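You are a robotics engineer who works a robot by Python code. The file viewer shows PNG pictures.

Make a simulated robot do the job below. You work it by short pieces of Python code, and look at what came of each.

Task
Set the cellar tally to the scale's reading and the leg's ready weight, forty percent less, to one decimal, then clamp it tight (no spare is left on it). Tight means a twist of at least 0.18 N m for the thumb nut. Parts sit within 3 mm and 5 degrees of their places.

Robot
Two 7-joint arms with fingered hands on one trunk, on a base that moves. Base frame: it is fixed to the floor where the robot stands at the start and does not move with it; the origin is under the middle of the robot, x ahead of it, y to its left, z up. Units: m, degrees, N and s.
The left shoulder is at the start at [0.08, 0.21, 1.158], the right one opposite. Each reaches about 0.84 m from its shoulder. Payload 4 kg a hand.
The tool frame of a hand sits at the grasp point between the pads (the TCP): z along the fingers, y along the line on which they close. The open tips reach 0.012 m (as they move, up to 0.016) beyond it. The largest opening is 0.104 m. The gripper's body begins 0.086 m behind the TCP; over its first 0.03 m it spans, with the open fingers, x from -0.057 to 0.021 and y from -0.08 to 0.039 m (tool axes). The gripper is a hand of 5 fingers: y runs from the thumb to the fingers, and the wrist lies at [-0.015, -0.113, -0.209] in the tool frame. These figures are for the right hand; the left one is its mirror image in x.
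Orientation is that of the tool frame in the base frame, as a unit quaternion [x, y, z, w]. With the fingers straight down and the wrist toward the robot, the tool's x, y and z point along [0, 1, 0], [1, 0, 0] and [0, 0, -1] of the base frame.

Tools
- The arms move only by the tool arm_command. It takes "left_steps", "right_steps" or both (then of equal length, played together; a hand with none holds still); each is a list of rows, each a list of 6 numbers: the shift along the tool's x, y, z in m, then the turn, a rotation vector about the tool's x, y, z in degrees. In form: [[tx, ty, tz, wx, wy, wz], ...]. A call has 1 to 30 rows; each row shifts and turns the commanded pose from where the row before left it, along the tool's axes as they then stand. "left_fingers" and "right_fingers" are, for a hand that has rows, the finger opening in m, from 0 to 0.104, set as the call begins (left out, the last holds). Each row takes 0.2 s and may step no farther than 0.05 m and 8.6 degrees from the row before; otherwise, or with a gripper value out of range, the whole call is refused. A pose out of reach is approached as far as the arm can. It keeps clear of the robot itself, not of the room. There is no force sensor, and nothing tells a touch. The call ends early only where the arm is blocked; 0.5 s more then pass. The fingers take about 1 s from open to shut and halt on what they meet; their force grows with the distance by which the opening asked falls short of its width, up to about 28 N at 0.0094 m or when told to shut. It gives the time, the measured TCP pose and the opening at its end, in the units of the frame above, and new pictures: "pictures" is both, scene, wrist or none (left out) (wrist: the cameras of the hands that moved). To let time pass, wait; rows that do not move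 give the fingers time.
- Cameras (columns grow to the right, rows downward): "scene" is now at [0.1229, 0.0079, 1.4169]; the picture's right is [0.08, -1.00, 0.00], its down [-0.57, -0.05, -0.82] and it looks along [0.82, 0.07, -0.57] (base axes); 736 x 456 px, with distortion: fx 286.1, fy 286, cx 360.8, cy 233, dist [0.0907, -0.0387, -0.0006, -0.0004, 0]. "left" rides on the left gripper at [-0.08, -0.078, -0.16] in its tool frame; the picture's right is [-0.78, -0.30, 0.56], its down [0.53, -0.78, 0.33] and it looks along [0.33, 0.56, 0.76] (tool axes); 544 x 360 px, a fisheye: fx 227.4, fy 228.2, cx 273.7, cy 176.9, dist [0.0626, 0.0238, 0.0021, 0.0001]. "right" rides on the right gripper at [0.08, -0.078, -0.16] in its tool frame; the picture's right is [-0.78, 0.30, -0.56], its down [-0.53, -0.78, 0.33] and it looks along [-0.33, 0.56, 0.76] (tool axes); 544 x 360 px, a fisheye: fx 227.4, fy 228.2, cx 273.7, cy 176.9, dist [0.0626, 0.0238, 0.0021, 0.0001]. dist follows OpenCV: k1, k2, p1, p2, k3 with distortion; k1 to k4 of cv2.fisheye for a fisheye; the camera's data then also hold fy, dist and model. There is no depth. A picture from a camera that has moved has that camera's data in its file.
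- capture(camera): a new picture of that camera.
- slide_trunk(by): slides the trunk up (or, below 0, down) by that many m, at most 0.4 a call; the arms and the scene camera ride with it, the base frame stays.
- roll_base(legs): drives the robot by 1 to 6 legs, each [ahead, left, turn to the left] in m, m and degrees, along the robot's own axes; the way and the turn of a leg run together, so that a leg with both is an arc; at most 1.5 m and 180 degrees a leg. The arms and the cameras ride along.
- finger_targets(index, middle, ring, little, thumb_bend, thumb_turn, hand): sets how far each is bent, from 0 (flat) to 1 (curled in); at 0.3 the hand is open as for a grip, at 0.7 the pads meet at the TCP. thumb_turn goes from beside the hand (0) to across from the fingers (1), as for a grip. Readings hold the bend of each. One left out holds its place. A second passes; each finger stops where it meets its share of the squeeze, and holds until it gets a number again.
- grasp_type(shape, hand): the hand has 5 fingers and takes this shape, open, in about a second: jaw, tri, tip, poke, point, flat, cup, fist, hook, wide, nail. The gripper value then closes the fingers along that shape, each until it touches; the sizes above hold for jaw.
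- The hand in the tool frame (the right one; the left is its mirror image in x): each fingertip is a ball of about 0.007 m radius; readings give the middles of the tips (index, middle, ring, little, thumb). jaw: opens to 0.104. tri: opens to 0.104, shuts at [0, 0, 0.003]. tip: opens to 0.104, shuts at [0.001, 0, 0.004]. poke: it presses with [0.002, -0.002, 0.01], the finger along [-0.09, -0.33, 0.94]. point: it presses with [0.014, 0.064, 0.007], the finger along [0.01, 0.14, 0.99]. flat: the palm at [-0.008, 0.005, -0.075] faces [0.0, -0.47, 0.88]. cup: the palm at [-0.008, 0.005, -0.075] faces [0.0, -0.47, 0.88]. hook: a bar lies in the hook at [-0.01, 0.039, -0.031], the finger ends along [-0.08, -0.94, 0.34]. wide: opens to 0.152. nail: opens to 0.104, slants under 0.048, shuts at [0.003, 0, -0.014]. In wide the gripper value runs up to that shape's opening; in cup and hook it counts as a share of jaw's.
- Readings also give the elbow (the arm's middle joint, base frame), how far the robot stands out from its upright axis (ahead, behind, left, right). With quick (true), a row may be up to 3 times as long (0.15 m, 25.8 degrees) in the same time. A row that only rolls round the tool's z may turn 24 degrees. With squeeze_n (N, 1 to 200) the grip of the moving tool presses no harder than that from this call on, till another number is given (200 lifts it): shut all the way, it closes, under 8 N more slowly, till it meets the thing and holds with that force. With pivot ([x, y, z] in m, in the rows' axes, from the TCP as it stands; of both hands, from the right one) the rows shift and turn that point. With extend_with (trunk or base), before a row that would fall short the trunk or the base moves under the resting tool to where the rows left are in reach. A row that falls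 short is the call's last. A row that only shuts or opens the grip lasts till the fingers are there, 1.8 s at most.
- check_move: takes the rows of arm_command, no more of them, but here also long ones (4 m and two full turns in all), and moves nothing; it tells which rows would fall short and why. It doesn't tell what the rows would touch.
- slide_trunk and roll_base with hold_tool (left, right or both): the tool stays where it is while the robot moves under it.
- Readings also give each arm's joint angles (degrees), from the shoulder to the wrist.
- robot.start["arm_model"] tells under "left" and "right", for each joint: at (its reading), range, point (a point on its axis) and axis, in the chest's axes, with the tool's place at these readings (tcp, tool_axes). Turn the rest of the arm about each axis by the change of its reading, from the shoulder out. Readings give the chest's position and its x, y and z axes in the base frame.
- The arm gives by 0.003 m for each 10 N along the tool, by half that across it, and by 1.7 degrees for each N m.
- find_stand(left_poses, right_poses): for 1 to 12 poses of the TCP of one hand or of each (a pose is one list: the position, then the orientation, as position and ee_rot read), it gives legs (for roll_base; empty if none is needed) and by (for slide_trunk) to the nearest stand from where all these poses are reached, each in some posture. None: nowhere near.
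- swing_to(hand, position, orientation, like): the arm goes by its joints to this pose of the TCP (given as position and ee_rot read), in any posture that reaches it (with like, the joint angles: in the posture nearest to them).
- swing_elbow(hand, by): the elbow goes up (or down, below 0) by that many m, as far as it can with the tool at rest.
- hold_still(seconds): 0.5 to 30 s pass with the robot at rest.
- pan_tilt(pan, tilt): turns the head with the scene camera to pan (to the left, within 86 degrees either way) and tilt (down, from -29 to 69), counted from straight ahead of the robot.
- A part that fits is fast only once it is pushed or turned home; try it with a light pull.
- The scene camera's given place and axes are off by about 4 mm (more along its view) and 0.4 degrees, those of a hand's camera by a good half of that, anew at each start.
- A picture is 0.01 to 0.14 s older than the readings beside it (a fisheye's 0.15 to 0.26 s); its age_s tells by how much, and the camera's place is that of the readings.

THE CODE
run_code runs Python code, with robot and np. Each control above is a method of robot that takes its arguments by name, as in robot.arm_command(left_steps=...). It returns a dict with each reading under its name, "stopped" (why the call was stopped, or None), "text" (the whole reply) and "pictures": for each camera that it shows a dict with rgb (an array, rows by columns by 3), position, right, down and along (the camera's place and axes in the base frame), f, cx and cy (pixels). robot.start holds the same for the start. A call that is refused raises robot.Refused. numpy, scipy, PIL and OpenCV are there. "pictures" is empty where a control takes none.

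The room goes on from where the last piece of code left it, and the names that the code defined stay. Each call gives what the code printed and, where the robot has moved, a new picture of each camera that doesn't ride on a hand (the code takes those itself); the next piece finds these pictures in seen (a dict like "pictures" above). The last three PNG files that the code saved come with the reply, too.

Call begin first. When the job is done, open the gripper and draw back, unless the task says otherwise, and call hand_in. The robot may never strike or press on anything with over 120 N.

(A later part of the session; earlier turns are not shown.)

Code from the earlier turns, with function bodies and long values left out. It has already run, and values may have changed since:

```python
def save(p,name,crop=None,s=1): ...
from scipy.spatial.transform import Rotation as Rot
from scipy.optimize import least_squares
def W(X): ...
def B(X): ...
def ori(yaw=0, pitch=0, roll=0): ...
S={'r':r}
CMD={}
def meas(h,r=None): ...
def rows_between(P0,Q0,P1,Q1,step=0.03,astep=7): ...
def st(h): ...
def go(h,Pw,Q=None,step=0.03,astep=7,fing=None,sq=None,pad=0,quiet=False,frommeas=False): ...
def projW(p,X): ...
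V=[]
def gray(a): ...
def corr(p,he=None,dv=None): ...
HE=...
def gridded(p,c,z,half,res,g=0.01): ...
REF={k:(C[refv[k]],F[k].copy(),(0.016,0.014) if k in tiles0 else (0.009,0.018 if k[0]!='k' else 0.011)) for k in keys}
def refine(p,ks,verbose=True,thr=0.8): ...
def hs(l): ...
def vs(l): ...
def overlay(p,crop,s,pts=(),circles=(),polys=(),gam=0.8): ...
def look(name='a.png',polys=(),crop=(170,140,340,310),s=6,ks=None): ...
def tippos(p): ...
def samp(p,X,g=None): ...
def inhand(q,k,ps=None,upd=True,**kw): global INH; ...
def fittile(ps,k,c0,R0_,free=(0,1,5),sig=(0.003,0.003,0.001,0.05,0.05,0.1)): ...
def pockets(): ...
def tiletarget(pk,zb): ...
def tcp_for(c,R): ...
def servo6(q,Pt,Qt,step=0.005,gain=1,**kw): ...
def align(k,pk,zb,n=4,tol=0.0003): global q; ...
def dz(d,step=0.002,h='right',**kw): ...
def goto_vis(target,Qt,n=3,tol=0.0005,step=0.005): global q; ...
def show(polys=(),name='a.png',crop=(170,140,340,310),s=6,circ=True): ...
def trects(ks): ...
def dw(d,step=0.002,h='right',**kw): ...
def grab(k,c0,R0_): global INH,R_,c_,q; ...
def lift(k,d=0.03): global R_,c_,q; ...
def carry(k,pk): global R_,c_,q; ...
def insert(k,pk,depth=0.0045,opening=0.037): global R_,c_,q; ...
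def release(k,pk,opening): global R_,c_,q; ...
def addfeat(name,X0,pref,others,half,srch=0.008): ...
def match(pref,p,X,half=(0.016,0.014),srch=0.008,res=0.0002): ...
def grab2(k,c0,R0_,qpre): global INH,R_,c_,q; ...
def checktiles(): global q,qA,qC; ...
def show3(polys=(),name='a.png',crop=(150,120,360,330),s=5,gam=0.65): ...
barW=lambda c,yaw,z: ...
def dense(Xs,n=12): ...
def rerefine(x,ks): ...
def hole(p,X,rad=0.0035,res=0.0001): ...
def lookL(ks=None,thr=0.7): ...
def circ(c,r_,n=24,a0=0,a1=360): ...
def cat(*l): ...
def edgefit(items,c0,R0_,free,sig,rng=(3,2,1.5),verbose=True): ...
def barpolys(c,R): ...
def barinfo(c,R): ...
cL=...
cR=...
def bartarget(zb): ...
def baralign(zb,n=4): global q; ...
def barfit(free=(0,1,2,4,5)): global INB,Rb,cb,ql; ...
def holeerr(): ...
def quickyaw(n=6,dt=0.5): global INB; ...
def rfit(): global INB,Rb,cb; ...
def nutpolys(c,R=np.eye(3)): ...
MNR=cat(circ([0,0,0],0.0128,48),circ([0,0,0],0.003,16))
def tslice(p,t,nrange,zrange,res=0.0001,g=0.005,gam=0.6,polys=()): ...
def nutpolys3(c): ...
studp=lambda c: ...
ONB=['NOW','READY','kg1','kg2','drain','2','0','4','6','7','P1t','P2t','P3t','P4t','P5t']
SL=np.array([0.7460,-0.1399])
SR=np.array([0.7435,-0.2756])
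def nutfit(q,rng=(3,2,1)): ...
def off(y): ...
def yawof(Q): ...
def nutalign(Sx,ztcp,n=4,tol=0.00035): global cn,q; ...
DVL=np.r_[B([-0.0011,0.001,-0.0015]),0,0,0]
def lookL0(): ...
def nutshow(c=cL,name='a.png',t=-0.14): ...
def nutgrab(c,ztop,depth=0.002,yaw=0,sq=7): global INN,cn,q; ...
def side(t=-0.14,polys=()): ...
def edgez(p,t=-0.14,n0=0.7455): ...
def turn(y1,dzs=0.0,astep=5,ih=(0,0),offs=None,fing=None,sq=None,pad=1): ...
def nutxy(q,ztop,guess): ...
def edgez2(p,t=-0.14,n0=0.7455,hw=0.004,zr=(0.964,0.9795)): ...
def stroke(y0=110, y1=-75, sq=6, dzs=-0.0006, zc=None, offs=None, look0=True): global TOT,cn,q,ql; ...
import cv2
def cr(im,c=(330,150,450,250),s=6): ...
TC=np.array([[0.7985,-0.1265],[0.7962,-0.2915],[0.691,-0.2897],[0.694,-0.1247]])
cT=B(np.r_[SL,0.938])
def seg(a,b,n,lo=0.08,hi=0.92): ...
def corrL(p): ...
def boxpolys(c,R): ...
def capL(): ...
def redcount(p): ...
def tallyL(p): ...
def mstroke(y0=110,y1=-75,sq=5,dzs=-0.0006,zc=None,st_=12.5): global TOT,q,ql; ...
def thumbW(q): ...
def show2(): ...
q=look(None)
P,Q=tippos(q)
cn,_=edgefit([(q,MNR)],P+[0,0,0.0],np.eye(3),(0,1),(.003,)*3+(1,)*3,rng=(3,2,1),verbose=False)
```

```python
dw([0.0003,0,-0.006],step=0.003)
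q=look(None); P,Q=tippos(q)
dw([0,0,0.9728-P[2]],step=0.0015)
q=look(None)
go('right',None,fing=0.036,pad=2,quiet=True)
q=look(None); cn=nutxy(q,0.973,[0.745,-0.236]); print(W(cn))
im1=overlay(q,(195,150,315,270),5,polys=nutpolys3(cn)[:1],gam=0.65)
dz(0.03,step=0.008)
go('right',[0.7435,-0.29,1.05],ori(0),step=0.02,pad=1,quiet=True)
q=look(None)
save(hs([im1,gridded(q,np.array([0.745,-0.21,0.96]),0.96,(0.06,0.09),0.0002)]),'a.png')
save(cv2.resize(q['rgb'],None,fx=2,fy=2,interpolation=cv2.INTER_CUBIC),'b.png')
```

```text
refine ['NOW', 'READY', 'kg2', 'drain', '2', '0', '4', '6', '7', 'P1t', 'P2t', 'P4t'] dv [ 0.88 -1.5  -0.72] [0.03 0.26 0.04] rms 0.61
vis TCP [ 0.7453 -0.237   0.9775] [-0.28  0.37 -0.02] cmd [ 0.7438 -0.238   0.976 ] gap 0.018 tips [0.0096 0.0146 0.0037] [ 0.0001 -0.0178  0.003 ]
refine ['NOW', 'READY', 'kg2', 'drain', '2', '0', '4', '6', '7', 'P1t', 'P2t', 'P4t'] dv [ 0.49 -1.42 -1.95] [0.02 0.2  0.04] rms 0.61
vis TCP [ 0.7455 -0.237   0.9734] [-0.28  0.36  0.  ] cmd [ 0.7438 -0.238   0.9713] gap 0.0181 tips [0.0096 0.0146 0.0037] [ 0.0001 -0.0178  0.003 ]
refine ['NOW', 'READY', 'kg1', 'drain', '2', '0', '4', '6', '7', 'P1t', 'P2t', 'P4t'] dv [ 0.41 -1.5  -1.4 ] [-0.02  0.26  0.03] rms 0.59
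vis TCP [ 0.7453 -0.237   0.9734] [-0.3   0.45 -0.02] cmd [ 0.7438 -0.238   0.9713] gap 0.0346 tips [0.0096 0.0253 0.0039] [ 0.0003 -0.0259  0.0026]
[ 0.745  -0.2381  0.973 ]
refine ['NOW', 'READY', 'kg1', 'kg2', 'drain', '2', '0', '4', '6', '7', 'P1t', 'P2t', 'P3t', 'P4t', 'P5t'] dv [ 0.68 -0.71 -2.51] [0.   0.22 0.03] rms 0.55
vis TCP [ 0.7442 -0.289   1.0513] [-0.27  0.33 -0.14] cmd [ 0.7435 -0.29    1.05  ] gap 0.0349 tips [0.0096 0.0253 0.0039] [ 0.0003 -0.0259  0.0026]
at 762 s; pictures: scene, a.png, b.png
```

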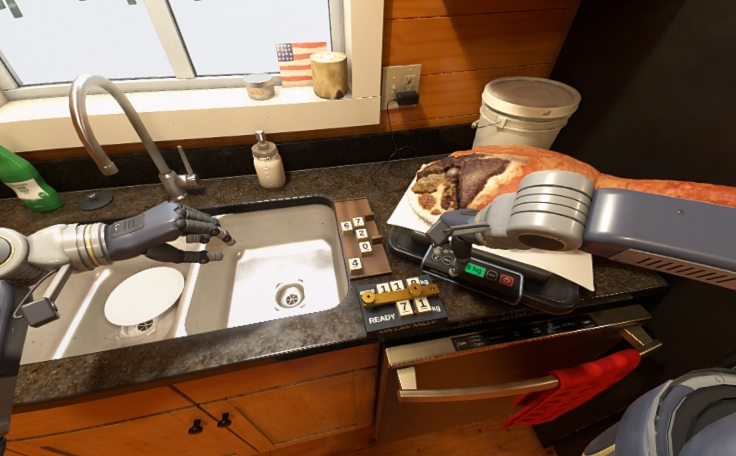

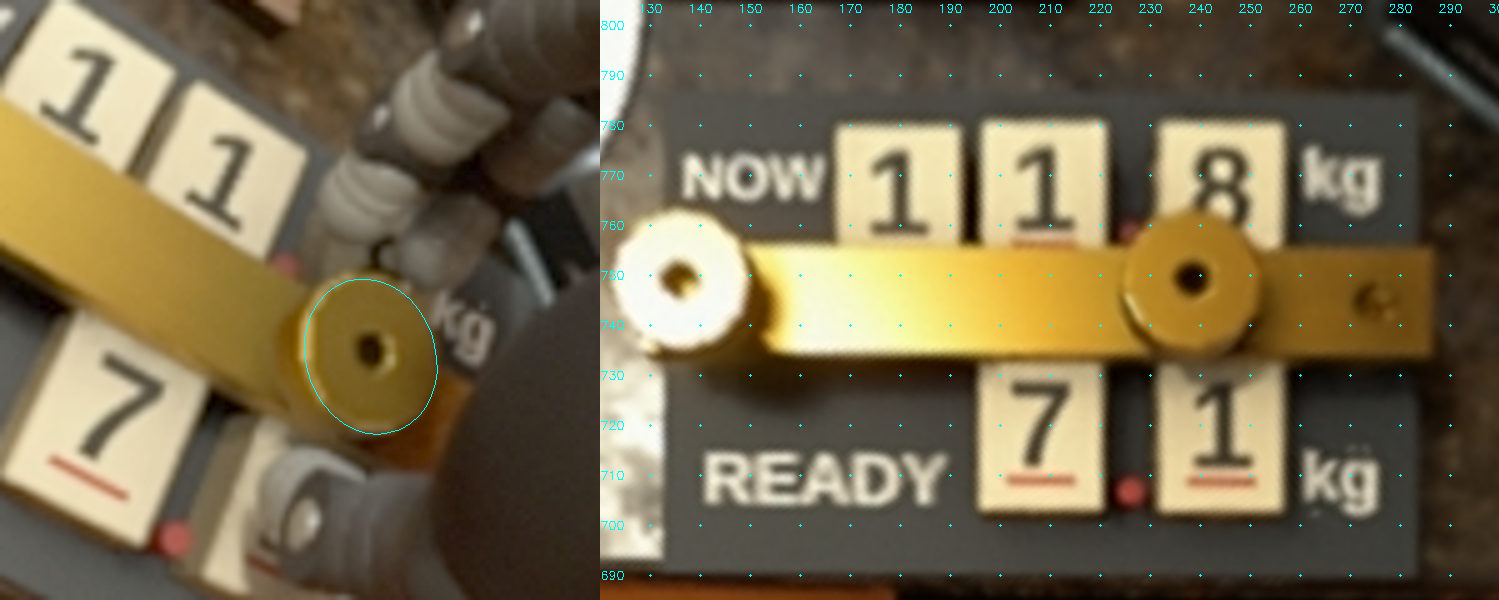

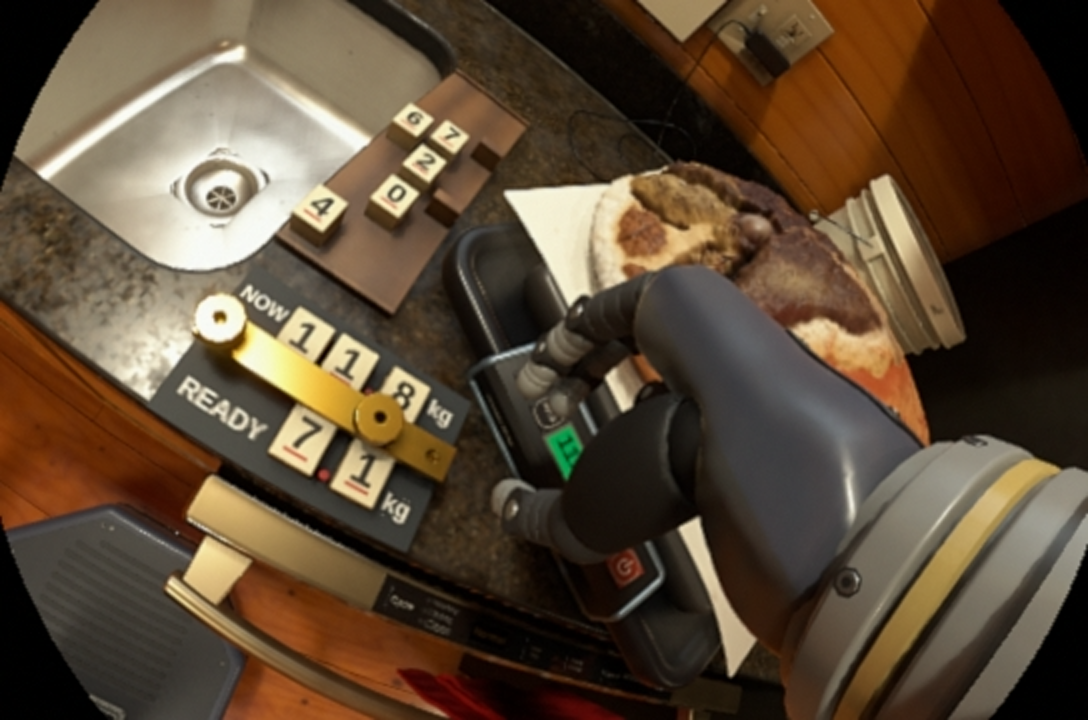

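```python
TALK=['NOW','READY','kg1','kg2','P1t','P2t','P3t','P4t','P5t']; BRD=['2','0','4','6','7']
def rig(X,x,c):
    a=x[2]; R=np.array([[np.cos(a),-np.sin(a),0],[np.sin(a),np.cos(a),0],[0,0,1]])
    return (np.array(X)-c)@R.T+c+[x[0],x[1],0]
cTal=np.array([0.745,-0.208,0]); cBrd=np.array([0.94,-0.16,0])
def jointfit(p,cq):
    ob=[]
    for k in ONB:
        pref,X0,half=REF[k]; uv=projW(cq,X0)[0]
        if not(12<uv[0]<532 and 12<uv[1]<348): continue
        X,mx=match(pref,cq,X0,half,srch=0.007)
        if mx>0.8: ob.append((k,X0,projW(cq,X)[0]))
    def f(x):
        Xs=[rig(X0,x[6:9],cTal) if k in TALK else rig(X0,x[9:12],cBrd) if k in BRD else X0 for k,X0,_ in ob]
        return np.r_[np.ravel((projW(corr(p,HE,x[:6]),Xs)-np.array([o[2] for o in ob]))/0.15),x[:3]/0.0006,x[3:6]/0.001,x[6:]/0.05]
    s=least_squares(f,np.zeros(12),loss='soft_l1',x_scale=0.001); x=s.x
    print([o[0] for o in ob],'rms',np.sqrt(np.mean((s.fun[:-12]*.15)**2)).round(2),'dv',(W(x[:3])*1000).round(2),np.degrees(x[3:6]).round(2),'tally',(x[6:8]*1000).round(2),np.degrees(x[8]).round(2),'board',(x[9:11]*1000).round(2),np.degrees(x[11]).round(2))
    return x
xs=[jointfit(V[-1],q)]
for p in V[-5:-1]: xs.append(jointfit(p,refine(p,ONB,verbose=False)))
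```

```text
['NOW', 'READY', 'kg1', 'kg2', 'drain', '2', '0', '4', '6', '7', 'P1t', 'P2t', 'P3t', 'P4t', 'P5t'] rms 0.07 dv [-0.01  0.13 -0.8 ] [0.   0.03 0.01] tally [-0.26  0.89] 0.7 board [3.04 0.47] 0.17
['NOW', 'READY', 'kg2', 'drain', '2', '0', '4', '6', '7', 'P1t', 'P2t', 'P4t'] rms 0.08 dv [0.36 0.49 0.46] [ 0.11 -0.   -0.  ] tally [-0.78 -0.07] 0.82 board [ 2.33 -0.48] 0.23
['NOW', 'READY', 'kg2', 'drain', '2', '0', '4', '6', '7', 'P1t', 'P2t', 'P4t'] rms 0.09 dv [-0.25 -0.53  0.56] [-0.01  0.02 -0.  ] tally [-0.58  0.99] 0.78 board [2.48 0.43] 0.21
['NOW', 'READY', 'kg2', 'drain', '2', '0', '4', '6', '7', 'P1t', 'P2t', 'P4t'] rms 0.09 dv [-0.32 -0.58 -0.52] [-0.02  0.01 -0.  ] tally [-0.27  0.87] 0.76 board [2.79 0.28] 0.19
['NOW', 'READY', 'kg1', 'drain', '2', '0', '4', '6', '7', 'P1t', 'P2t', 'P4t'] rms 0.07 dv [-0.25 -0.52 -0.43] [-0.03  0.01 -0.  ] tally [-0.27  0.96] 0.64 board [2.92 0.38] 0.17
at 762 s; pictures: none, as the robot has not moved
```

```python
def movecam(pref,x,c):
    p=dict(pref); a=x[2]; Rz=Rot.from_euler('z',a).as_matrix()
    p['position']=B(rig(W(pref['position']),x,c))
    for k in('right','down','along'): p[k]=Rz@np.array(pref[k])
    return p
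def update_tally(x):
    global SL,SR,cL,cR,TC,cT
    for k in TALK:
        pref,X0,half=REF[k]; REF[k]=(movecam(pref,x,cTal),rig(X0,x,cTal),half)
    SL=rig(np.r_[SL,0],x,cTal)[:2]; SR=rig(np.r_[SR,0],x,cTal)[:2]
    cL=B(rig(W(cL),x,cTal)); cR=B(rig(W(cR),x,cTal)); TC=np.array([rig(np.r_[a,0],x,cTal)[:2] for a in TC])
xm=np.mean(xs,0); update_tally(xm[6:9])
for k in BRD:
    pref,X0,half=REF[k]; REF[k]=(movecam(pref,xm[9:12],cBrd),rig(X0,xm[9:12],cBrd),half)
print(SL,SR)
go('right',[SR[0],SR[1]-0.01,1.02],ori(0),step=0.02,pad=1,quiet=True)
q=look(None); cn=nutxy(q,0.973,[0.745,-0.238]); CN2=W(cn); print(CN2)
uv=projW(q,np.r_[SR,0.96])[0].astype(int)
save(overlay(q,(uv[0]-55,uv[1]-45,uv[0]+35,uv[1]+35),9,polys=nutpolys3(cn)[:1]+studp(cR),gam=0.65),'a.png')
for y in (130,-100):
    P0,Q0=CMD['right']; rows=rows_between(P0,Q0,B([SR[0],SR[1],0.98]),Q0,0.05,8.5)+[[0,0,0,0,0,-np.sign(y)*10.]]*int(abs(y)/10)
    print(y,len(rows),robot.check_move(right_steps=rows)['text'])
st('right'); print(S['r']['right_elbow'])
```

```text
[ 0.7447 -0.1392] [ 0.7439 -0.2749]
refine ['NOW', 'READY', 'kg1', 'kg2', 'drain', '2', '0', '4', '6', '7', 'P1t', 'P2t', 'P3t', 'P4t', 'P5t'] dv [ 0.32 -0.13 -0.05] [-0.08  0.04  0.05] rms 0.07
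vis TCP [ 0.744  -0.2826  1.0229] [-0.27  0.15 -0.08] cmd [ 0.7439 -0.2849  1.02  ] gap 0.0349 tips [0.0096 0.0253 0.0039] [ 0.0003 -0.0259  0.0026]
[ 0.7451 -0.2364  0.973 ]
130 14 every row is in reach
right fingertips at the last pose, as now bent (base frame): [[0.763, -0.07, 0.979], [0.773, -0.055, 0.979], [0.809, -0.061, 1.039], [0.817, -0.051, 1.045], [0.81, -0.092, 0.98]]
-100 11 every row is in reach
right fingertips at the last pose, as now bent (base frame): [[0.799, -0.101, 0.979], [0.781, -0.103, 0.979], [0.763, -0.072, 1.039], [0.751, -0.072, 1.045], [0.786, -0.051, 0.98]]
right t 763.9 W [ 0.7436 -0.282   1.0232] yaw/.. [-0.4  0.1 -0.1] gap 0.0349 J [72.8, 99.4, -92.6, 127.2, 62.7, -62.8, 64.4] stopped None
[0.5917, -0.4115, 1.2729]
at 764 s; pictures: scene, a.png
```

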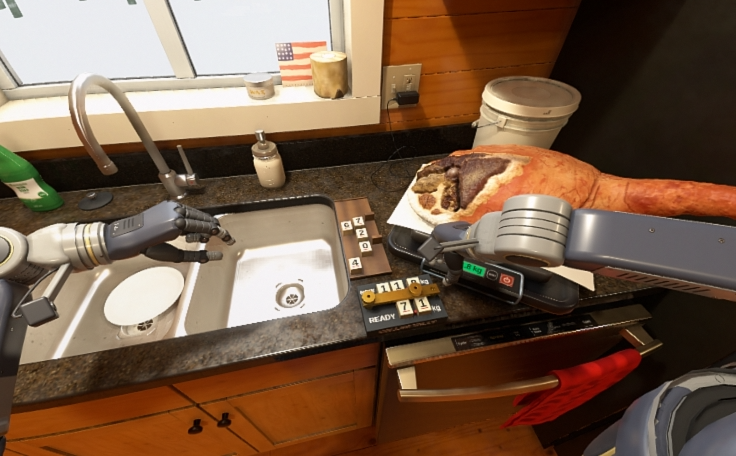

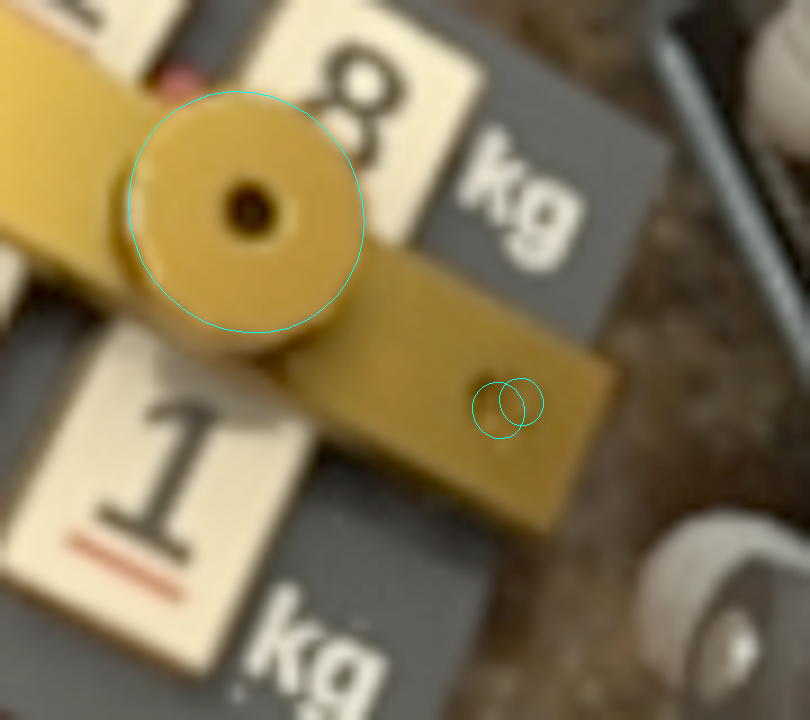

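```python
zero=lambda y:np.zeros(3)
go('right',[SR[0]-0.0005,SR[1]-0.002,0.999],ori(0),step=0.01,pad=1,quiet=True)
DR2=[]; ims=[]
def enh(q,X,h=16,s=9,polys=()):
    uv=projW(q,X)[0].astype(int); c=(uv[0]-h,uv[1]-h,uv[0]+h,uv[1]+h)
    p=dict(q); im=q['rgb'].astype(float); sub=im[c[1]+6:c[3]-6,c[0]+6:c[2]-6]; lo,hi=np.percentile(sub,1,axis=(0,1)),np.percentile(sub,99.5,axis=(0,1))
    g=gray(q['rgb']).astype(float); sg=g[c[1]+8:c[3]-8,c[0]+8:c[2]-8]; g=np.clip((g-sg.min())/(sg.max()-sg.min()),0,1)*255
    p['rgb']=np.dstack([g]*3).astype(np.uint8)
    return overlay(p,c,s,polys=polys,gam=1)
for y in (0,30,60,90,115,90,60,30,0,-30,-60,-80,-40,0):
    if y!=round(yawof(CMD['right'][1])):
        if not turn(y,offs=zero,astep=7): break
    q=look(None); P,Q=tippos(q); DR2.append((y,W(P)-W(CMD['right'][0]),W(P)-W(meas('right')[0]),q))
for d in DR2: print(d[0],(d[1]*1000).round(1),(d[2]*1000).round(1))
sel=[0,1,2,4,9,10]
save(vs([hs([enh(DR2[i][3],np.r_[SR,0.963],s=7) for i in sel]),hs([enh(DR2[i][3],np.r_[SR,0.963],s=7,polys=studp(cR)) for i in sel])]),'a.png')
st('right')
```

```text
refine ['NOW', 'READY', 'kg1', 'kg2', 'drain', '2', '0', '4', '6', '7', 'P1t', 'P2t', 'P3t', 'P4t', 'P5t'] dv [ 0.01  0.8  -0.53] [0.01 0.03 0.  ] rms 0.07
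vis TCP [ 0.7435 -0.2752  1.0019] [-0.3   0.18 -0.13] cmd [ 0.7434 -0.2769  0.999 ] gap 0.0349 tips [0.0096 0.0253 0.0039] [ 0.0003 -0.0259  0.0026]
refine ['NOW', 'READY', 'kg1', 'kg2', '0', '4', '6', '7', 'P1t', 'P2t', 'P3t', 'P4t', 'P5t'] dv [-0.53 -0.13 -0.45] [-0.05  0.01 -0.08] rms 0.1
vis TCP [ 0.7444 -0.2747  1.0018] [29.56 -0.02 -0.21] cmd [ 0.7434 -0.2769  0.999 ] gap 0.0349 tips [0.0096 0.0253 0.0039] [ 0.0003 -0.0259  0.0026]
refine ['READY', 'kg1', 'kg2', '4', 'P1t', 'P2t', 'P4t', 'P5t'] dv [0.9  1.37 1.24] [ 0.   -0.01 -0.06] rms 0.16
vis TCP [ 0.7442 -0.2744  1.0026] [59.58  0.1  -0.24] cmd [ 0.7434 -0.2769  0.999 ] gap 0.0349 tips [0.0096 0.0253 0.0039] [ 0.0003 -0.0259  0.0026]
refine ['READY', 'kg2', 'P3t', 'P4t', 'P5t'] dv [0.   1.54 0.91] [ 0.01 -0.   -0.01] rms 0.19
vis TCP [ 0.7445 -0.2739  1.0023] [89.88  0.06 -0.09] cmd [ 0.7434 -0.2769  0.999 ] gap 0.0349 tips [0.0096 0.0253 0.0039] [ 0.0003 -0.0259  0.0026]
refine ['kg2', 'P1t', 'P3t', 'P5t'] dv [-0.83  0.46  0.74] [0.   0.   0.01] rms 0.21
vis TCP [ 0.7446 -0.2736  1.0022] [114.84  -0.04   0.13] cmd [ 0.7434 -0.2769  0.999 ] gap 0.0349 tips [0.0096 0.0253 0.0039] [ 0.0003 -0.0259  0.0026]
refine ['READY', 'kg2', 'P3t', 'P4t', 'P5t'] dv [0.48 1.06 0.93] [ 0.   -0.01  0.  ] rms 0.18
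vis TCP [ 0.7438 -0.2742  1.0024] [89.86  0.1  -0.2 ] cmd [ 0.7434 -0.2769  0.999 ] gap 0.0349 tips [0.0096 0.0253 0.0039] [ 0.0003 -0.0259  0.0026]
refine ['READY', 'kg1', 'kg2', '4', 'P1t', 'P2t', 'P4t', 'P5t'] dv [1.74 0.8  0.21] [-0.03 -0.01 -0.01] rms 0.16
vis TCP [ 0.7437 -0.2748  1.0024] [59.61  0.08  0.09] cmd [ 0.7434 -0.2769  0.999 ] gap 0.0349 tips [0.0096 0.0253 0.0039] [ 0.0003 -0.0259  0.0026]
refine ['NOW', 'READY', 'kg1', 'kg2', '0', '4', '6', '7', 'P1t', 'P2t', 'P3t', 'P4t', 'P5t'] dv [0.47 0.94 0.36] [-0.04  0.03 -0.08] rms 0.11
vis TCP [ 0.7447 -0.2744  1.0018] [29.56  0.08  0.12] cmd [ 0.7434 -0.2769  0.999 ] gap 0.0349 tips [0.0096 0.0253 0.0039] [ 0.0003 -0.0259  0.0026]
refine ['NOW', 'READY', 'kg1', 'kg2', 'drain', '2', '0', '4', '6', '7', 'P1t', 'P2t', 'P3t', 'P4t', 'P5t'] dv [0.57 0.33 0.47] [ 0.01  0.02 -0.05] rms 0.07
vis TCP [ 0.7439 -0.2747  1.002 ] [-0.21 -0.07 -0.04] cmd [ 0.7434 -0.2769  0.999 ] gap 0.0349 tips [0.0096 0.0253 0.0039] [ 0.0003 -0.0259  0.0026]
refine ['NOW', 'READY', 'kg1', 'drain', '2', '0', '4', '6', '7', 'P1t', 'P2t', 'P3t', 'P4t', 'P5t'] dv [ 0.17 -0.73  0.56] [ 0.07  0.02 -0.02] rms 0.08
vis TCP [ 0.7434 -0.2747  1.0017] [-30.32   0.1   -0.06] cmd [ 0.7434 -0.2769  0.999 ] gap 0.0349 tips [0.0096 0.0253 0.0039] [ 0.0003 -0.0259  0.0026]
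refine ['NOW', 'READY', 'kg1', '2', '0', '4', '7', 'P1t', 'P2t', 'P3t', 'P4t', 'P5t'] dv [-0.62 -0.84  1.1 ] [0.01 0.02 0.07] rms 0.09
vis TCP [ 0.7428 -0.2743  1.0017] [-60.28   0.16  -0.07] cmd [ 0.7434 -0.2769  0.999 ] gap 0.0349 tips [0.0096 0.0253 0.0039] [ 0.0003 -0.0259  0.0026]
refine ['NOW', 'kg1', '0', '4', 'P1t', 'P2t', 'P3t', 'P4t'] dv [-0.53  0.96  0.02] [0.03 0.   0.06] rms 0.09
vis TCP [ 0.7429 -0.2739  1.0019] [-80.13   0.12  -0.01] cmd [ 0.7434 -0.2769  0.999 ] gap 0.0349 tips [0.0096 0.0253 0.0039] [ 0.0003 -0.0259  0.0026]
refine ['NOW', 'READY', 'kg1', '2', '0', '4', '6', '7', 'P1t', 'P2t', 'P3t', 'P4t', 'P5t'] dv [0.25 0.48 0.43] [0.02 0.05 0.12] rms 0.09
vis TCP [ 0.7433 -0.2744  1.0019] [-40.09   0.26  -0.15] cmd [ 0.7434 -0.2769  0.999 ] gap 0.0349 tips [0.0096 0.0253 0.0039] [ 0.0003 -0.0259  0.0026]
refine ['NOW', 'READY', 'kg1', 'kg2', 'drain', '2', '0', '4', '6', '7', 'P1t', 'P2t', 'P3t', 'P4t', 'P5t'] dv [ 0.77 -0.23 -0.42] [-0.07  0.03  0.02] rms 0.07
vis TCP [ 0.7442 -0.2747  1.0019] [-0.13 -0.22 -0.11] cmd [ 0.7434 -0.2769  0.999 ] gap 0.0349 tips [0.0096 0.0253 0.0039] [ 0.0003 -0.0259  0.0026]
0 [0.1 1.7 2.9] [ 0.7  0.5 -1.1]
30 [1.  2.2 2.8] [-0.   1.4  0.5]
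60 [0.7 2.5 3.6] [-0.1  1.7  0.8]
90 [1.  2.9 3.3] [0.1 2.1 0.8]
115 [1.1 3.3 3.2] [-0.   2.4  0.7]
90 [0.3 2.7 3.4] [-0.2  2.   0.9]
60 [0.2 2.1 3.4] [ 0.9  0.4 -1.3]
30 [1.2 2.5 2.8] [0.3 1.  0.2]
0 [0.5 2.2 3. ] [-0.2  0.8  0.2]
-30 [0.  2.2 2.7] [-0.7  0.9  0.3]
-60 [-0.6  2.6  2.7] [-0.9  1.1  0.2]
-80 [-0.5  3.   2.9] [-1.2  1.4  0.2]
-40 [-0.1  2.5  2.9] [0.  1.4 0. ]
0 [0.7 2.1 2.9] [ 1.   0.9 -1.3]
right t 789.9 W [ 0.7432 -0.2756  1.0032] yaw/.. [-0.2 -0.3 -0. ] gap 0.0349 J [70.5, 96.6, -97.5, 127.6, 55.6, -62.3, 68.5] stopped None
at 790 s; pictures: scene, a.png
```

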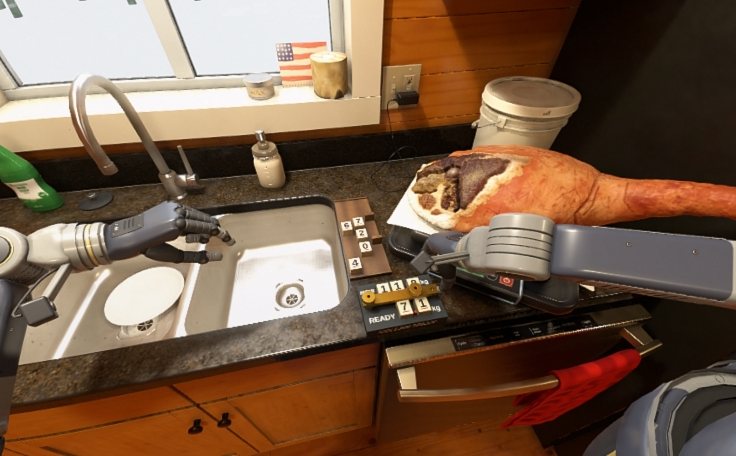

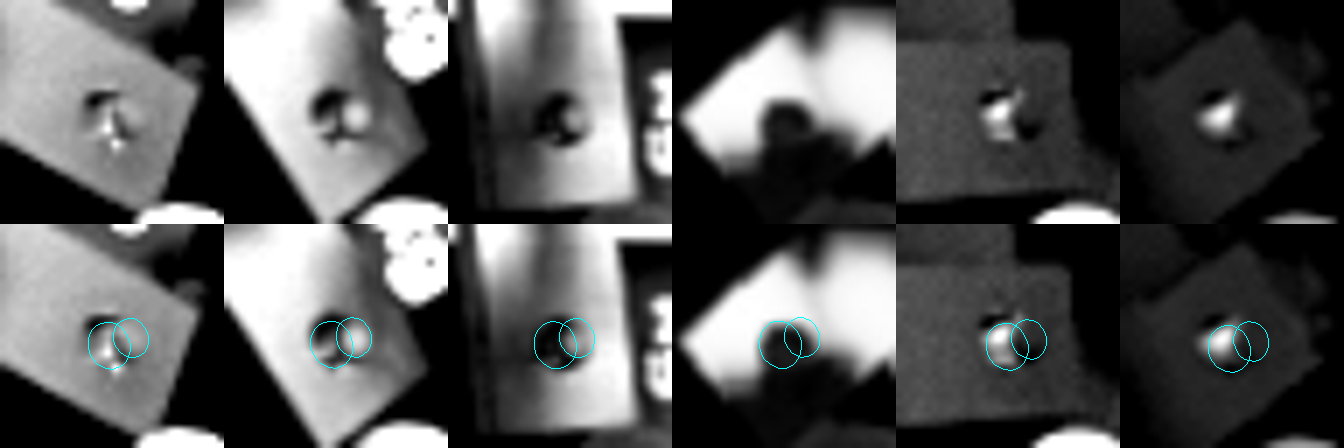

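```python
YS2=[-80,-60,-30,0,30,60,90,115]; OFN2=np.array([-0.5,-0.5,0,0.5,0.9,0.5,0.6,1.0])/1000; OFT2=np.array([3.0,2.6,2.3,2.1,2.3,2.3,2.8,3.3])/1000
def offR(y): return np.array([np.interp(y,YS2,OFN2),np.interp(y,YS2,OFT2),0])
go('left',[0.835,-0.03,1.01],ori(-90,-60),step=0.02,astep=5,quiet=True)
go('left',[0.835,-0.095,1.008],ori(-90,-60),step=0.015,pad=1)
go('right',[CN2[0]-0.0003,CN2[1]-0.002,0.992],ori(0),step=0.01,pad=1,quiet=True)
q=look(None); cn=nutxy(q,0.973,CN2[:2]); CN2=W(cn); print(CN2)
ql=lookL0()
save(hs([overlay(q,(200,160,310,270),6,polys=nutpolys3(cn)[:1],gam=0.65),tslice(ql,CN2[1],(0.712,0.777),(0.935,1.0),polys=nutpolys3(cn)+nutpolys3(B(np.r_[SL,0.9745]))[:1]+studp(cR))]),'a.png')
save(cv2.resize(ql['rgb'],None,fx=2,fy=2,interpolation=cv2.INTER_CUBIC),'b.png')
```

```text
left t 794.6 W [ 0.8364 -0.0946  1.0084] yaw/.. [-90.1   0.  -60. ] gap 0.0207 J [23.5, 42.0, -50.5, 60.9, 128.4, -71.3, -92.0] stopped None
refine ['NOW', 'READY', 'kg1', 'kg2', 'drain', '2', '0', '4', '6', '7', 'P1t', 'P2t', 'P4t'] dv [0.02 0.97 0.17] [ 0.02 -0.01 -0.03] rms 0.08
vis TCP [ 0.7445 -0.2373  0.9945] [-0.17 -0.2  -0.09] cmd [ 0.7448 -0.2384  0.992 ] gap 0.0349 tips [0.0096 0.0253 0.0039] [ 0.0003 -0.0259  0.0026]
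[ 0.7453 -0.2371  0.973 ]
at 797 s; pictures: scene, a.png, b.png
```

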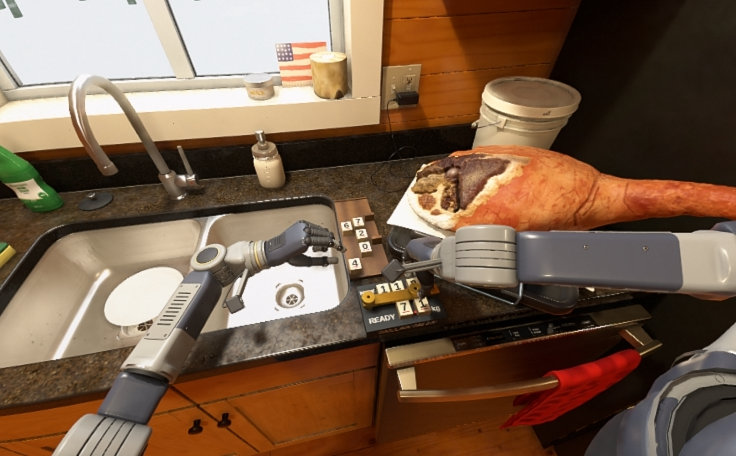

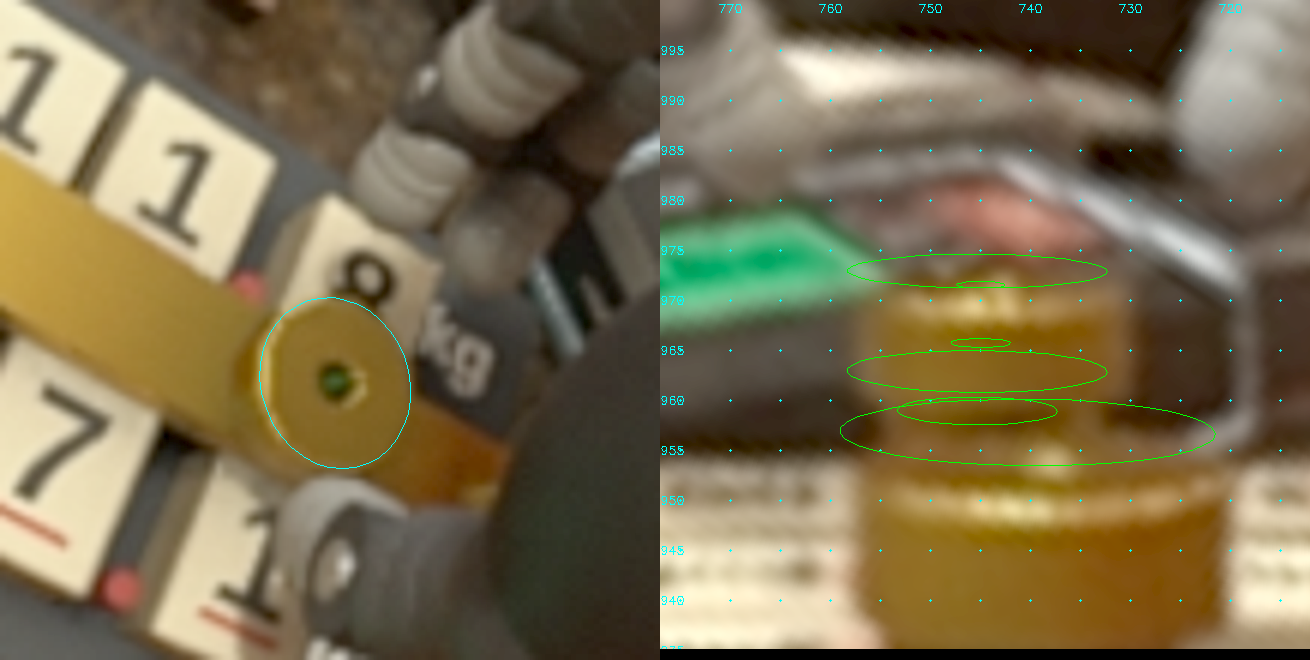

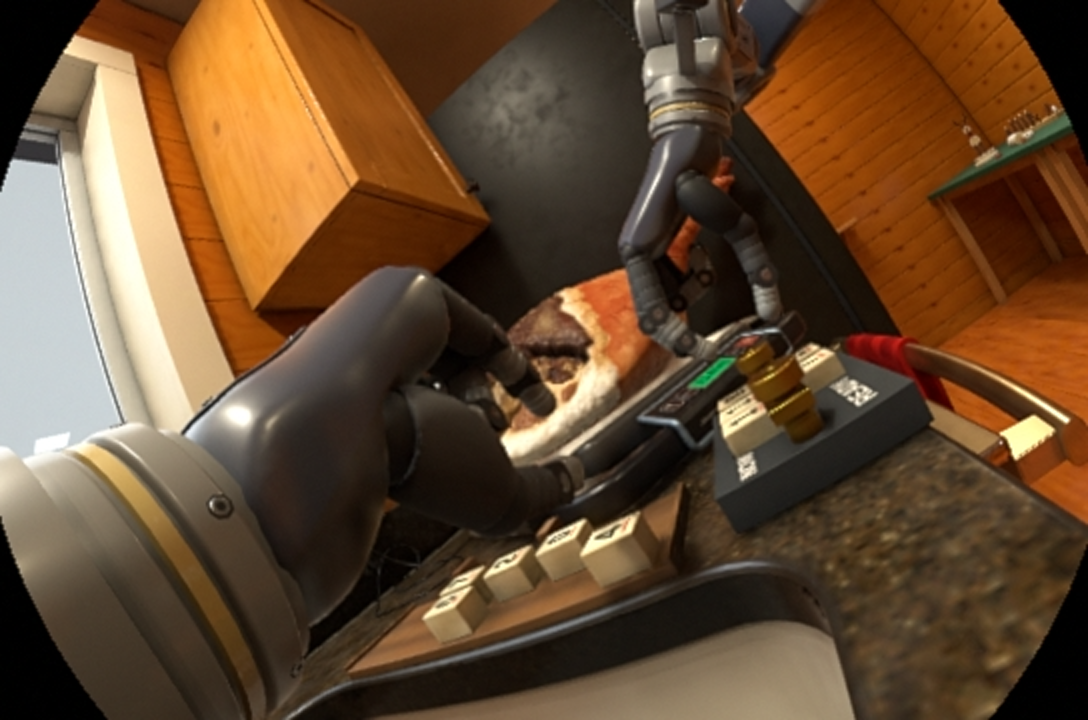

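```python
DVL0=DVL.copy(); DVL=DVL0+np.r_[B(np.array([0.0016,0,0.0012])),0,0,0]
def edgezR(p,t=None,n0=None,zr=(0.9655,0.982)):
    zs,v=edgez2(p,SR[1] if t is None else t,(SR[0] if n0 is None else n0),zr=zr); return zs[v.argmax()].round(4)
print('resting edge',edgezR(corrL(V[-1]),CN2[1],CN2[0]))
nutgrab(CN2,0.973,depth=0.0015,yaw=0,sq=7)
dz(0.011,step=0.004)
dw([SR[0]-W(cn)[0],SR[1]-W(cn)[1],0],step=0.01)
nutalign(SR,0.9805,n=3)
ql=lookL0(); print(edgezR(ql,zr=(0.97,0.988)))
def nutshowR(name='a.png'):
    save(hs([overlay(q,(200,160,310,270),6,polys=nutpolys3(cn)[:1]+[cn+circ([0,0,0],0.003)[0]],gam=0.65),tslice(ql,SR[1],(0.712,0.777),(0.935,1.0),polys=nutpolys3(cn)+studp(cR))]),name)
nutshowR()
```

```text
resting edge 0.9704
refine ['NOW', 'READY', 'kg1', 'drain', '2', '0', '4', '6', '7', 'P1t', 'P2t', 'P4t'] dv [ 0.64 -0.5   0.34] [-0.01 -0.   -0.02] rms 0.06
vis TCP [ 0.7463 -0.2363  0.9712] [-0.18  0.38  0.03] cmd [ 0.7461 -0.2382  0.969 ] gap 0.0349 tips [0.0096 0.0253 0.0039] [ 0.0003 -0.0259  0.0026]
refine ['NOW', 'READY', 'kg1', 'drain', '2', '0', '4', '6', '7', 'P1t', 'P2t', 'P4t'] dv [-0.11 -0.4   0.83] [-0.04 -0.01  0.03] rms 0.07
vis TCP [ 0.7456 -0.2366  0.9716] [-0.16 -0.04  0.02] cmd [ 0.7455 -0.2391  0.9694] gap 0.0349 tips [0.0096 0.0253 0.0039] [ 0.0003 -0.0259  0.0026]
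grab [ 0.7461 -0.2371  0.973 ] [-0.0005  0.0005 -0.0014] 0.0169
refine ['NOW', 'READY', 'kg2', 'drain', '2', '0', '4', '6', '7', 'P1t', 'P2t', 'P3t', 'P4t', 'P5t'] dv [0.44 0.29 1.25] [-0.01 -0.01 -0.02] rms 0.07
vis TCP [ 0.7427 -0.2742  0.9827] [-0.17 -0.07 -0.01] cmd [ 0.7433 -0.2769  0.9804] gap 0.0166 tips [0.0082 0.0149 0.004 ] [-0.0011 -0.0192  0.0027]
nut err [ 1.05  1.28 -2.24] ih [-2.   0.2 -1.4]
refine ['NOW', 'READY', 'kg2', 'drain', '2', '0', '4', '6', '7', 'P1t', 'P2t', 'P3t', 'P4t', 'P5t'] dv [0.18 0.35 0.06] [ 0.02 -0.01 -0.02] rms 0.08
vis TCP [ 0.7442 -0.2732  0.9805] [-0.18 -0.06 -0.03] cmd [ 0.7444 -0.2756  0.9781] gap 0.0166 tips [0.0082 0.0149 0.004 ] [-0.0011 -0.0192  0.0027]
nut err [-0.36  0.34  0.  ] ih [-2.1  0.1 -1.4]
refine ['NOW', 'READY', 'kg2', 'drain', '2', '0', '4', '6', '7', 'P1t', 'P2t', 'P3t', 'P4t', 'P5t'] dv [0.17 0.34 0.09] [ 0.02 -0.01 -0.02] rms 0.08
vis TCP [ 0.7442 -0.2732  0.9805] [-0.18 -0.07 -0.04] cmd [ 0.7441 -0.2753  0.9781] gap 0.0166 tips [0.0082 0.0149 0.004 ] [-0.0011 -0.0192  0.0027]
nut err [-0.45  0.38 -0.04] ih [-2.1  0.2 -1.4]
refine ['READY', 'kg2', 'drain', '2', '0', '4', '6', '7', 'P1t', 'P2t', 'P3t', 'P4t', 'P5t'] dv [ 0.05  0.92 -0.54] [-0.01  0.03 -0.05] rms 0.09
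vis TCP [ 0.7436 -0.2729  0.9809] [-0.16 -0.08 -0.03] cmd [ 0.7437 -0.275   0.9781] gap 0.0166 tips [0.0082 0.0149 0.004 ] [-0.0011 -0.0192  0.0027]
final [0.1833 0.0495]
0.9799
at 809 s; pictures: scene, a.png
```

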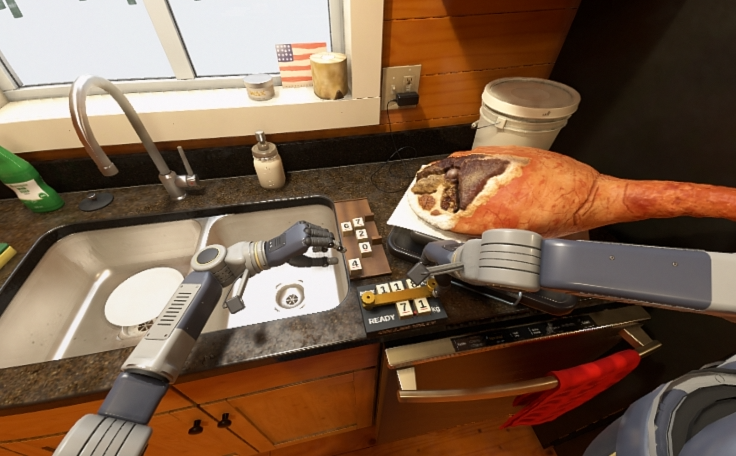

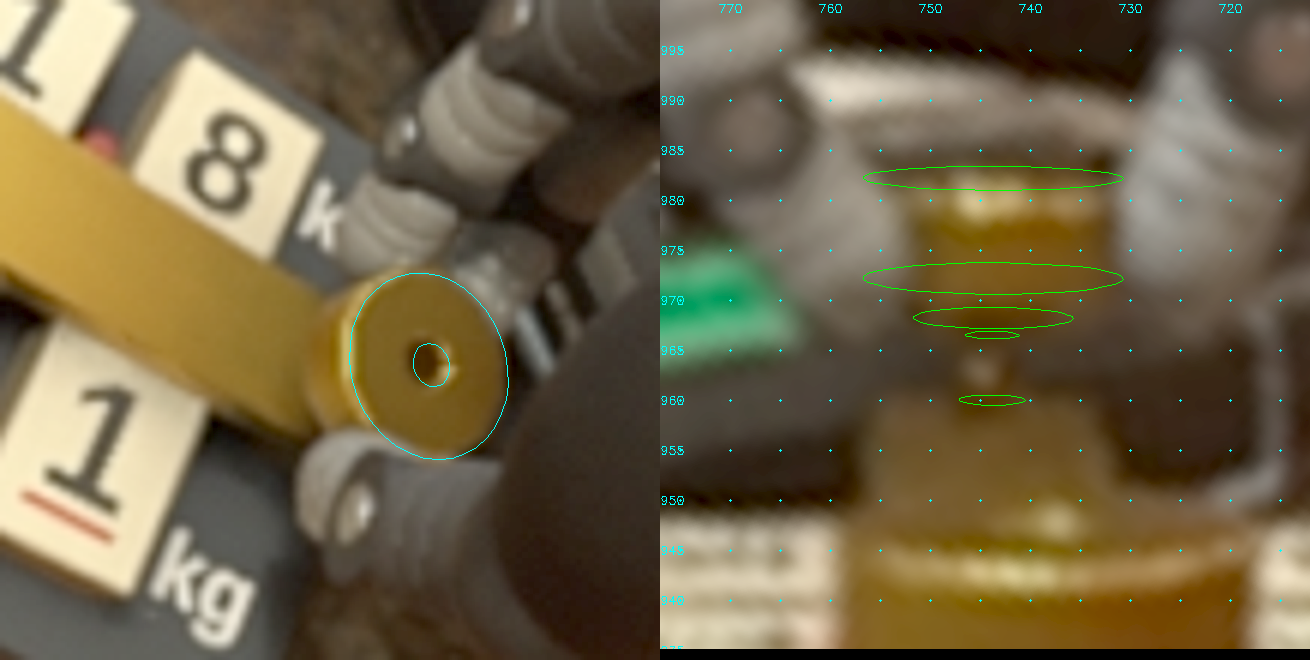

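```python
a=circ([0,0,0],0.0128,n=30,a0=150+14.6,a1=400+14.6); b=circ([0,0,-0.010],0.0128,n=12,a0=95+14.6,a1=160+14.6)
print(MNR[0][:3],len(MNR[0]),np.degrees(np.arctan2(MNR[0][:,1],MNR[0][:,0])).round())
MN2=(np.vstack([MNR[0],b[0]]),np.vstack([MNR[1],b[1]]))
c5,R5=edgefit([(q,MN2)],cn,np.eye(3),(0,1,3,4),(.003,)*3+(.3,)*3,rng=(2,1.5,1))
print('axis',W(R5[:,2]),W(c5))
full=lambda c,R:[c+circ([0,0,0],0.0128)[0]@R.T,c+circ([0,0,-0.010],0.0128)[0]@R.T]
save(hs([overlay(q,(240,190,300,250),11,gam=0.65),overlay(q,(240,190,300,250),11,polys=full(cn,np.eye(3)),gam=0.65)]),'a.png')
```

```text
[[0.0128 0.     0.    ]
 [0.0127 0.0017 0.    ]
 [0.0124 0.0033 0.    ]] 64 [   0.    7.   15.   22.   30.   38.   45.   53.   60.   68.   75.   82.   90.   98.  105.  112.  120.  128.  135.  142.  150.  158.  165.  172.
  180. -173. -165. -158. -150. -142. -135. -128. -120. -112. -105.  -98.  -90.  -83.  -75.  -67.  -60.  -53.  -45.  -38.  -30.  -22.  -15.   -8.
    0.   23.   45.   68.   90.  112.  135.  158.  180. -158. -135. -112.  -90.  -67.  -45.  -22.]
edgefit n [57] med px 0.25 d [0.12 0.03 0.  ] [0.29 2.98 0.  ]
axis [ 0.0491 -0.018   0.9986] [ 0.7439 -0.2749  0.9823]
at 809 s; pictures: a.png
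```

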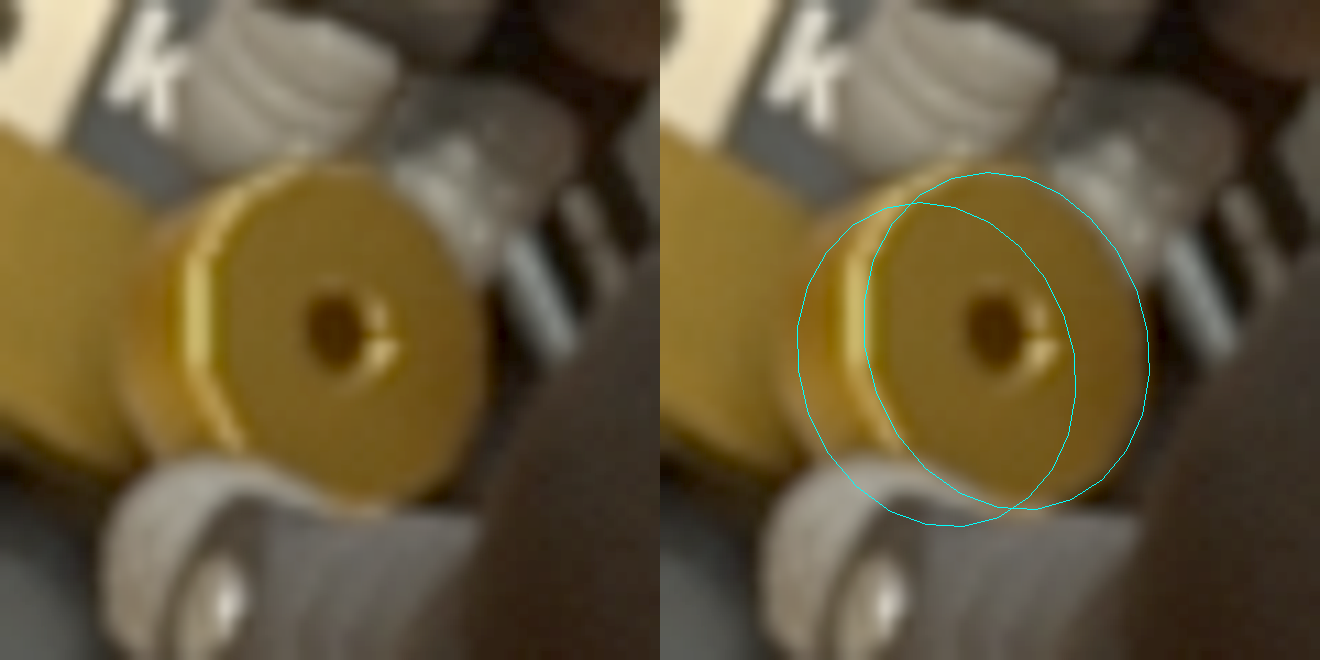

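```python
dw([0.0004,0,-0.0025],step=0.001); dz(-0.0022,step=0.0008)
q=look(None); ql=lookL0(); cn,ih=nutfit(q); print(W(cn),ih,edgezR(ql))
c5,R5=edgefit([(q,MN2)],cn,np.eye(3),(0,1,3,4),(.003,)*3+(.3,)*3,rng=(2,1.5,1)); print('axis',W(R5[:,2]),W(c5))
nutshowR()
```

```text
refine ['READY', 'kg2', 'drain', '2', '0', '4', '6', '7', 'P1t', 'P2t', 'P3t', 'P4t', 'P5t'] dv [ 0.92 -0.05 -0.41] [ 0.01 -0.02 -0.04] rms 0.1
vis TCP [ 0.7437 -0.2728  0.9763] [-0.16 -0.04 -0.02] cmd [ 0.7441 -0.275   0.9734] gap 0.0169 tips [0.0079 0.0128 0.0029] [ 0.0002 -0.0174  0.0025]
[ 0.745  -0.2772  0.9778] [-0.0044  0.0014 -0.0014] 0.978
edgefit n [60] med px 0.23 d [ 0.06 -0.48  0.  ] [-9.27  4.39  0.  ]
axis [0.1143 0.1366 0.984 ] [ 0.7451 -0.2777  0.9778]
at 812 s; pictures: scene, a.png
```

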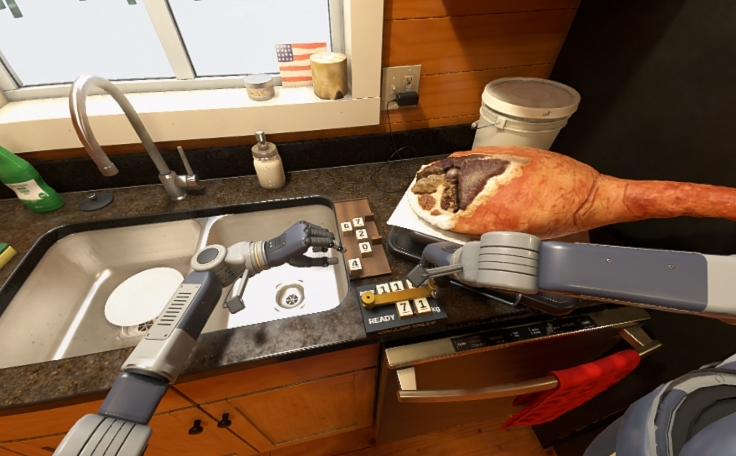

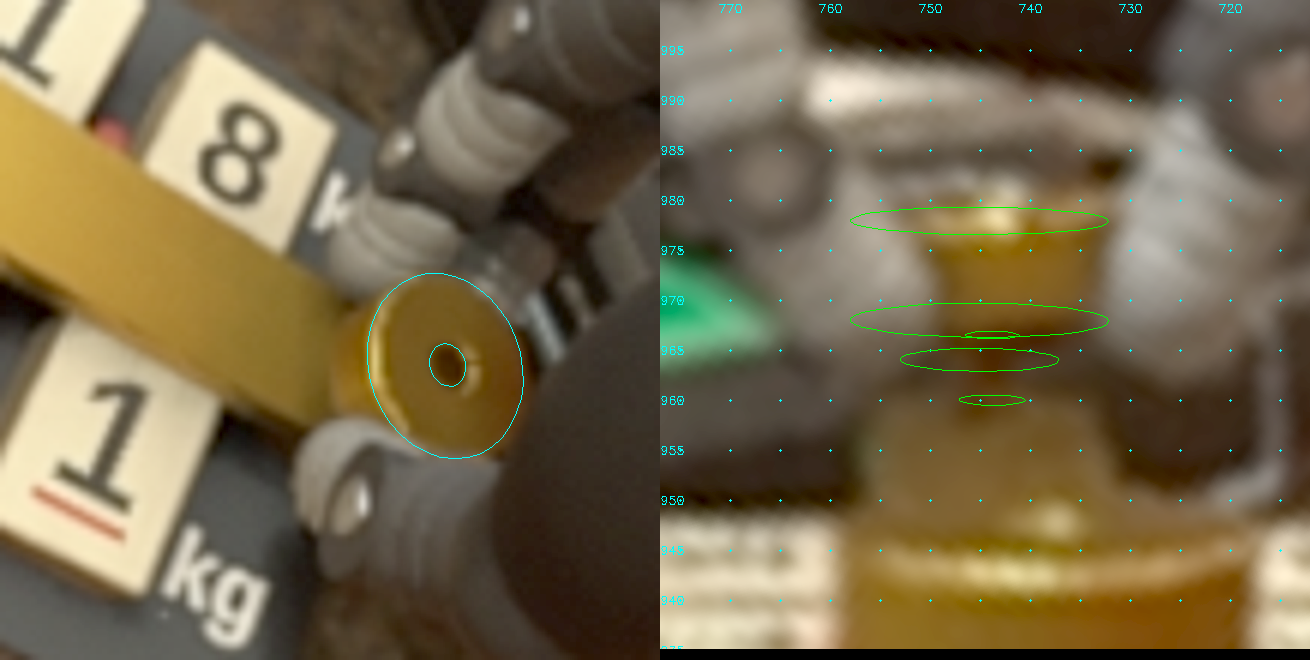

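```python
for zt in (0.979,0.9803,0.9815):
    c=nutxy(q,zt,[0.744,-0.276]); print(zt,W(c))
c=nutxy(q,0.9803,[0.744,-0.276])
c5,R5=edgefit([(q,MN2)],c,np.eye(3),(0,1,3,4),(.003,)*3+(.3,)*3,rng=(2,1.5,1)); print('axis',W(R5[:,2]),W(c5))
print(S['r']['right_fingertips'],S['r']['right_bend'])
save(hs([overlay(q,(240,190,305,250),10,gam=0.6),overlay(q,(240,190,305,250),10,polys=full(c,np.eye(3)),gam=0.6)]),'a.png')
pl=dict(ql); pl['rgb']=(255*np.clip(ql['rgb']/160.,0,1)**0.6).astype(np.uint8)
pl0=corrL([p for p in V if p['h']=='left'][-2]); pl0['rgb']=(255*np.clip(pl0['rgb']/160.,0,1)**0.6).astype(np.uint8)
save(hs([tslice(pl0,SR[1],(0.715,0.775),(0.945,0.995)),tslice(pl,SR[1],(0.715,0.775),(0.945,0.995))]),'b.png')
```

```text
0.979 [ 0.7445 -0.2769  0.979 ]
0.9803 [ 0.7443 -0.2775  0.9803]
0.9815 [ 0.7436 -0.2768  0.9815]
edgefit n [63] med px 0.27 d [-0.49  1.17  0.  ] [-7.49  5.79  0.  ]
axis [0.1302 0.1006 0.9864] [ 0.7439 -0.2763  0.9803]
[[0.0079, 0.0128, 0.0029], [-0.0093, 0.016, 0.0048], [-0.0251, -0.0034, -0.0649], [-0.0372, -0.0053, -0.0692], [0.0002, -0.0174, 0.0025]] [0.66, 0.63, 1.0, 1.0, 0.63, 1.0]
at 812 s; pictures: a.png, b.png
```

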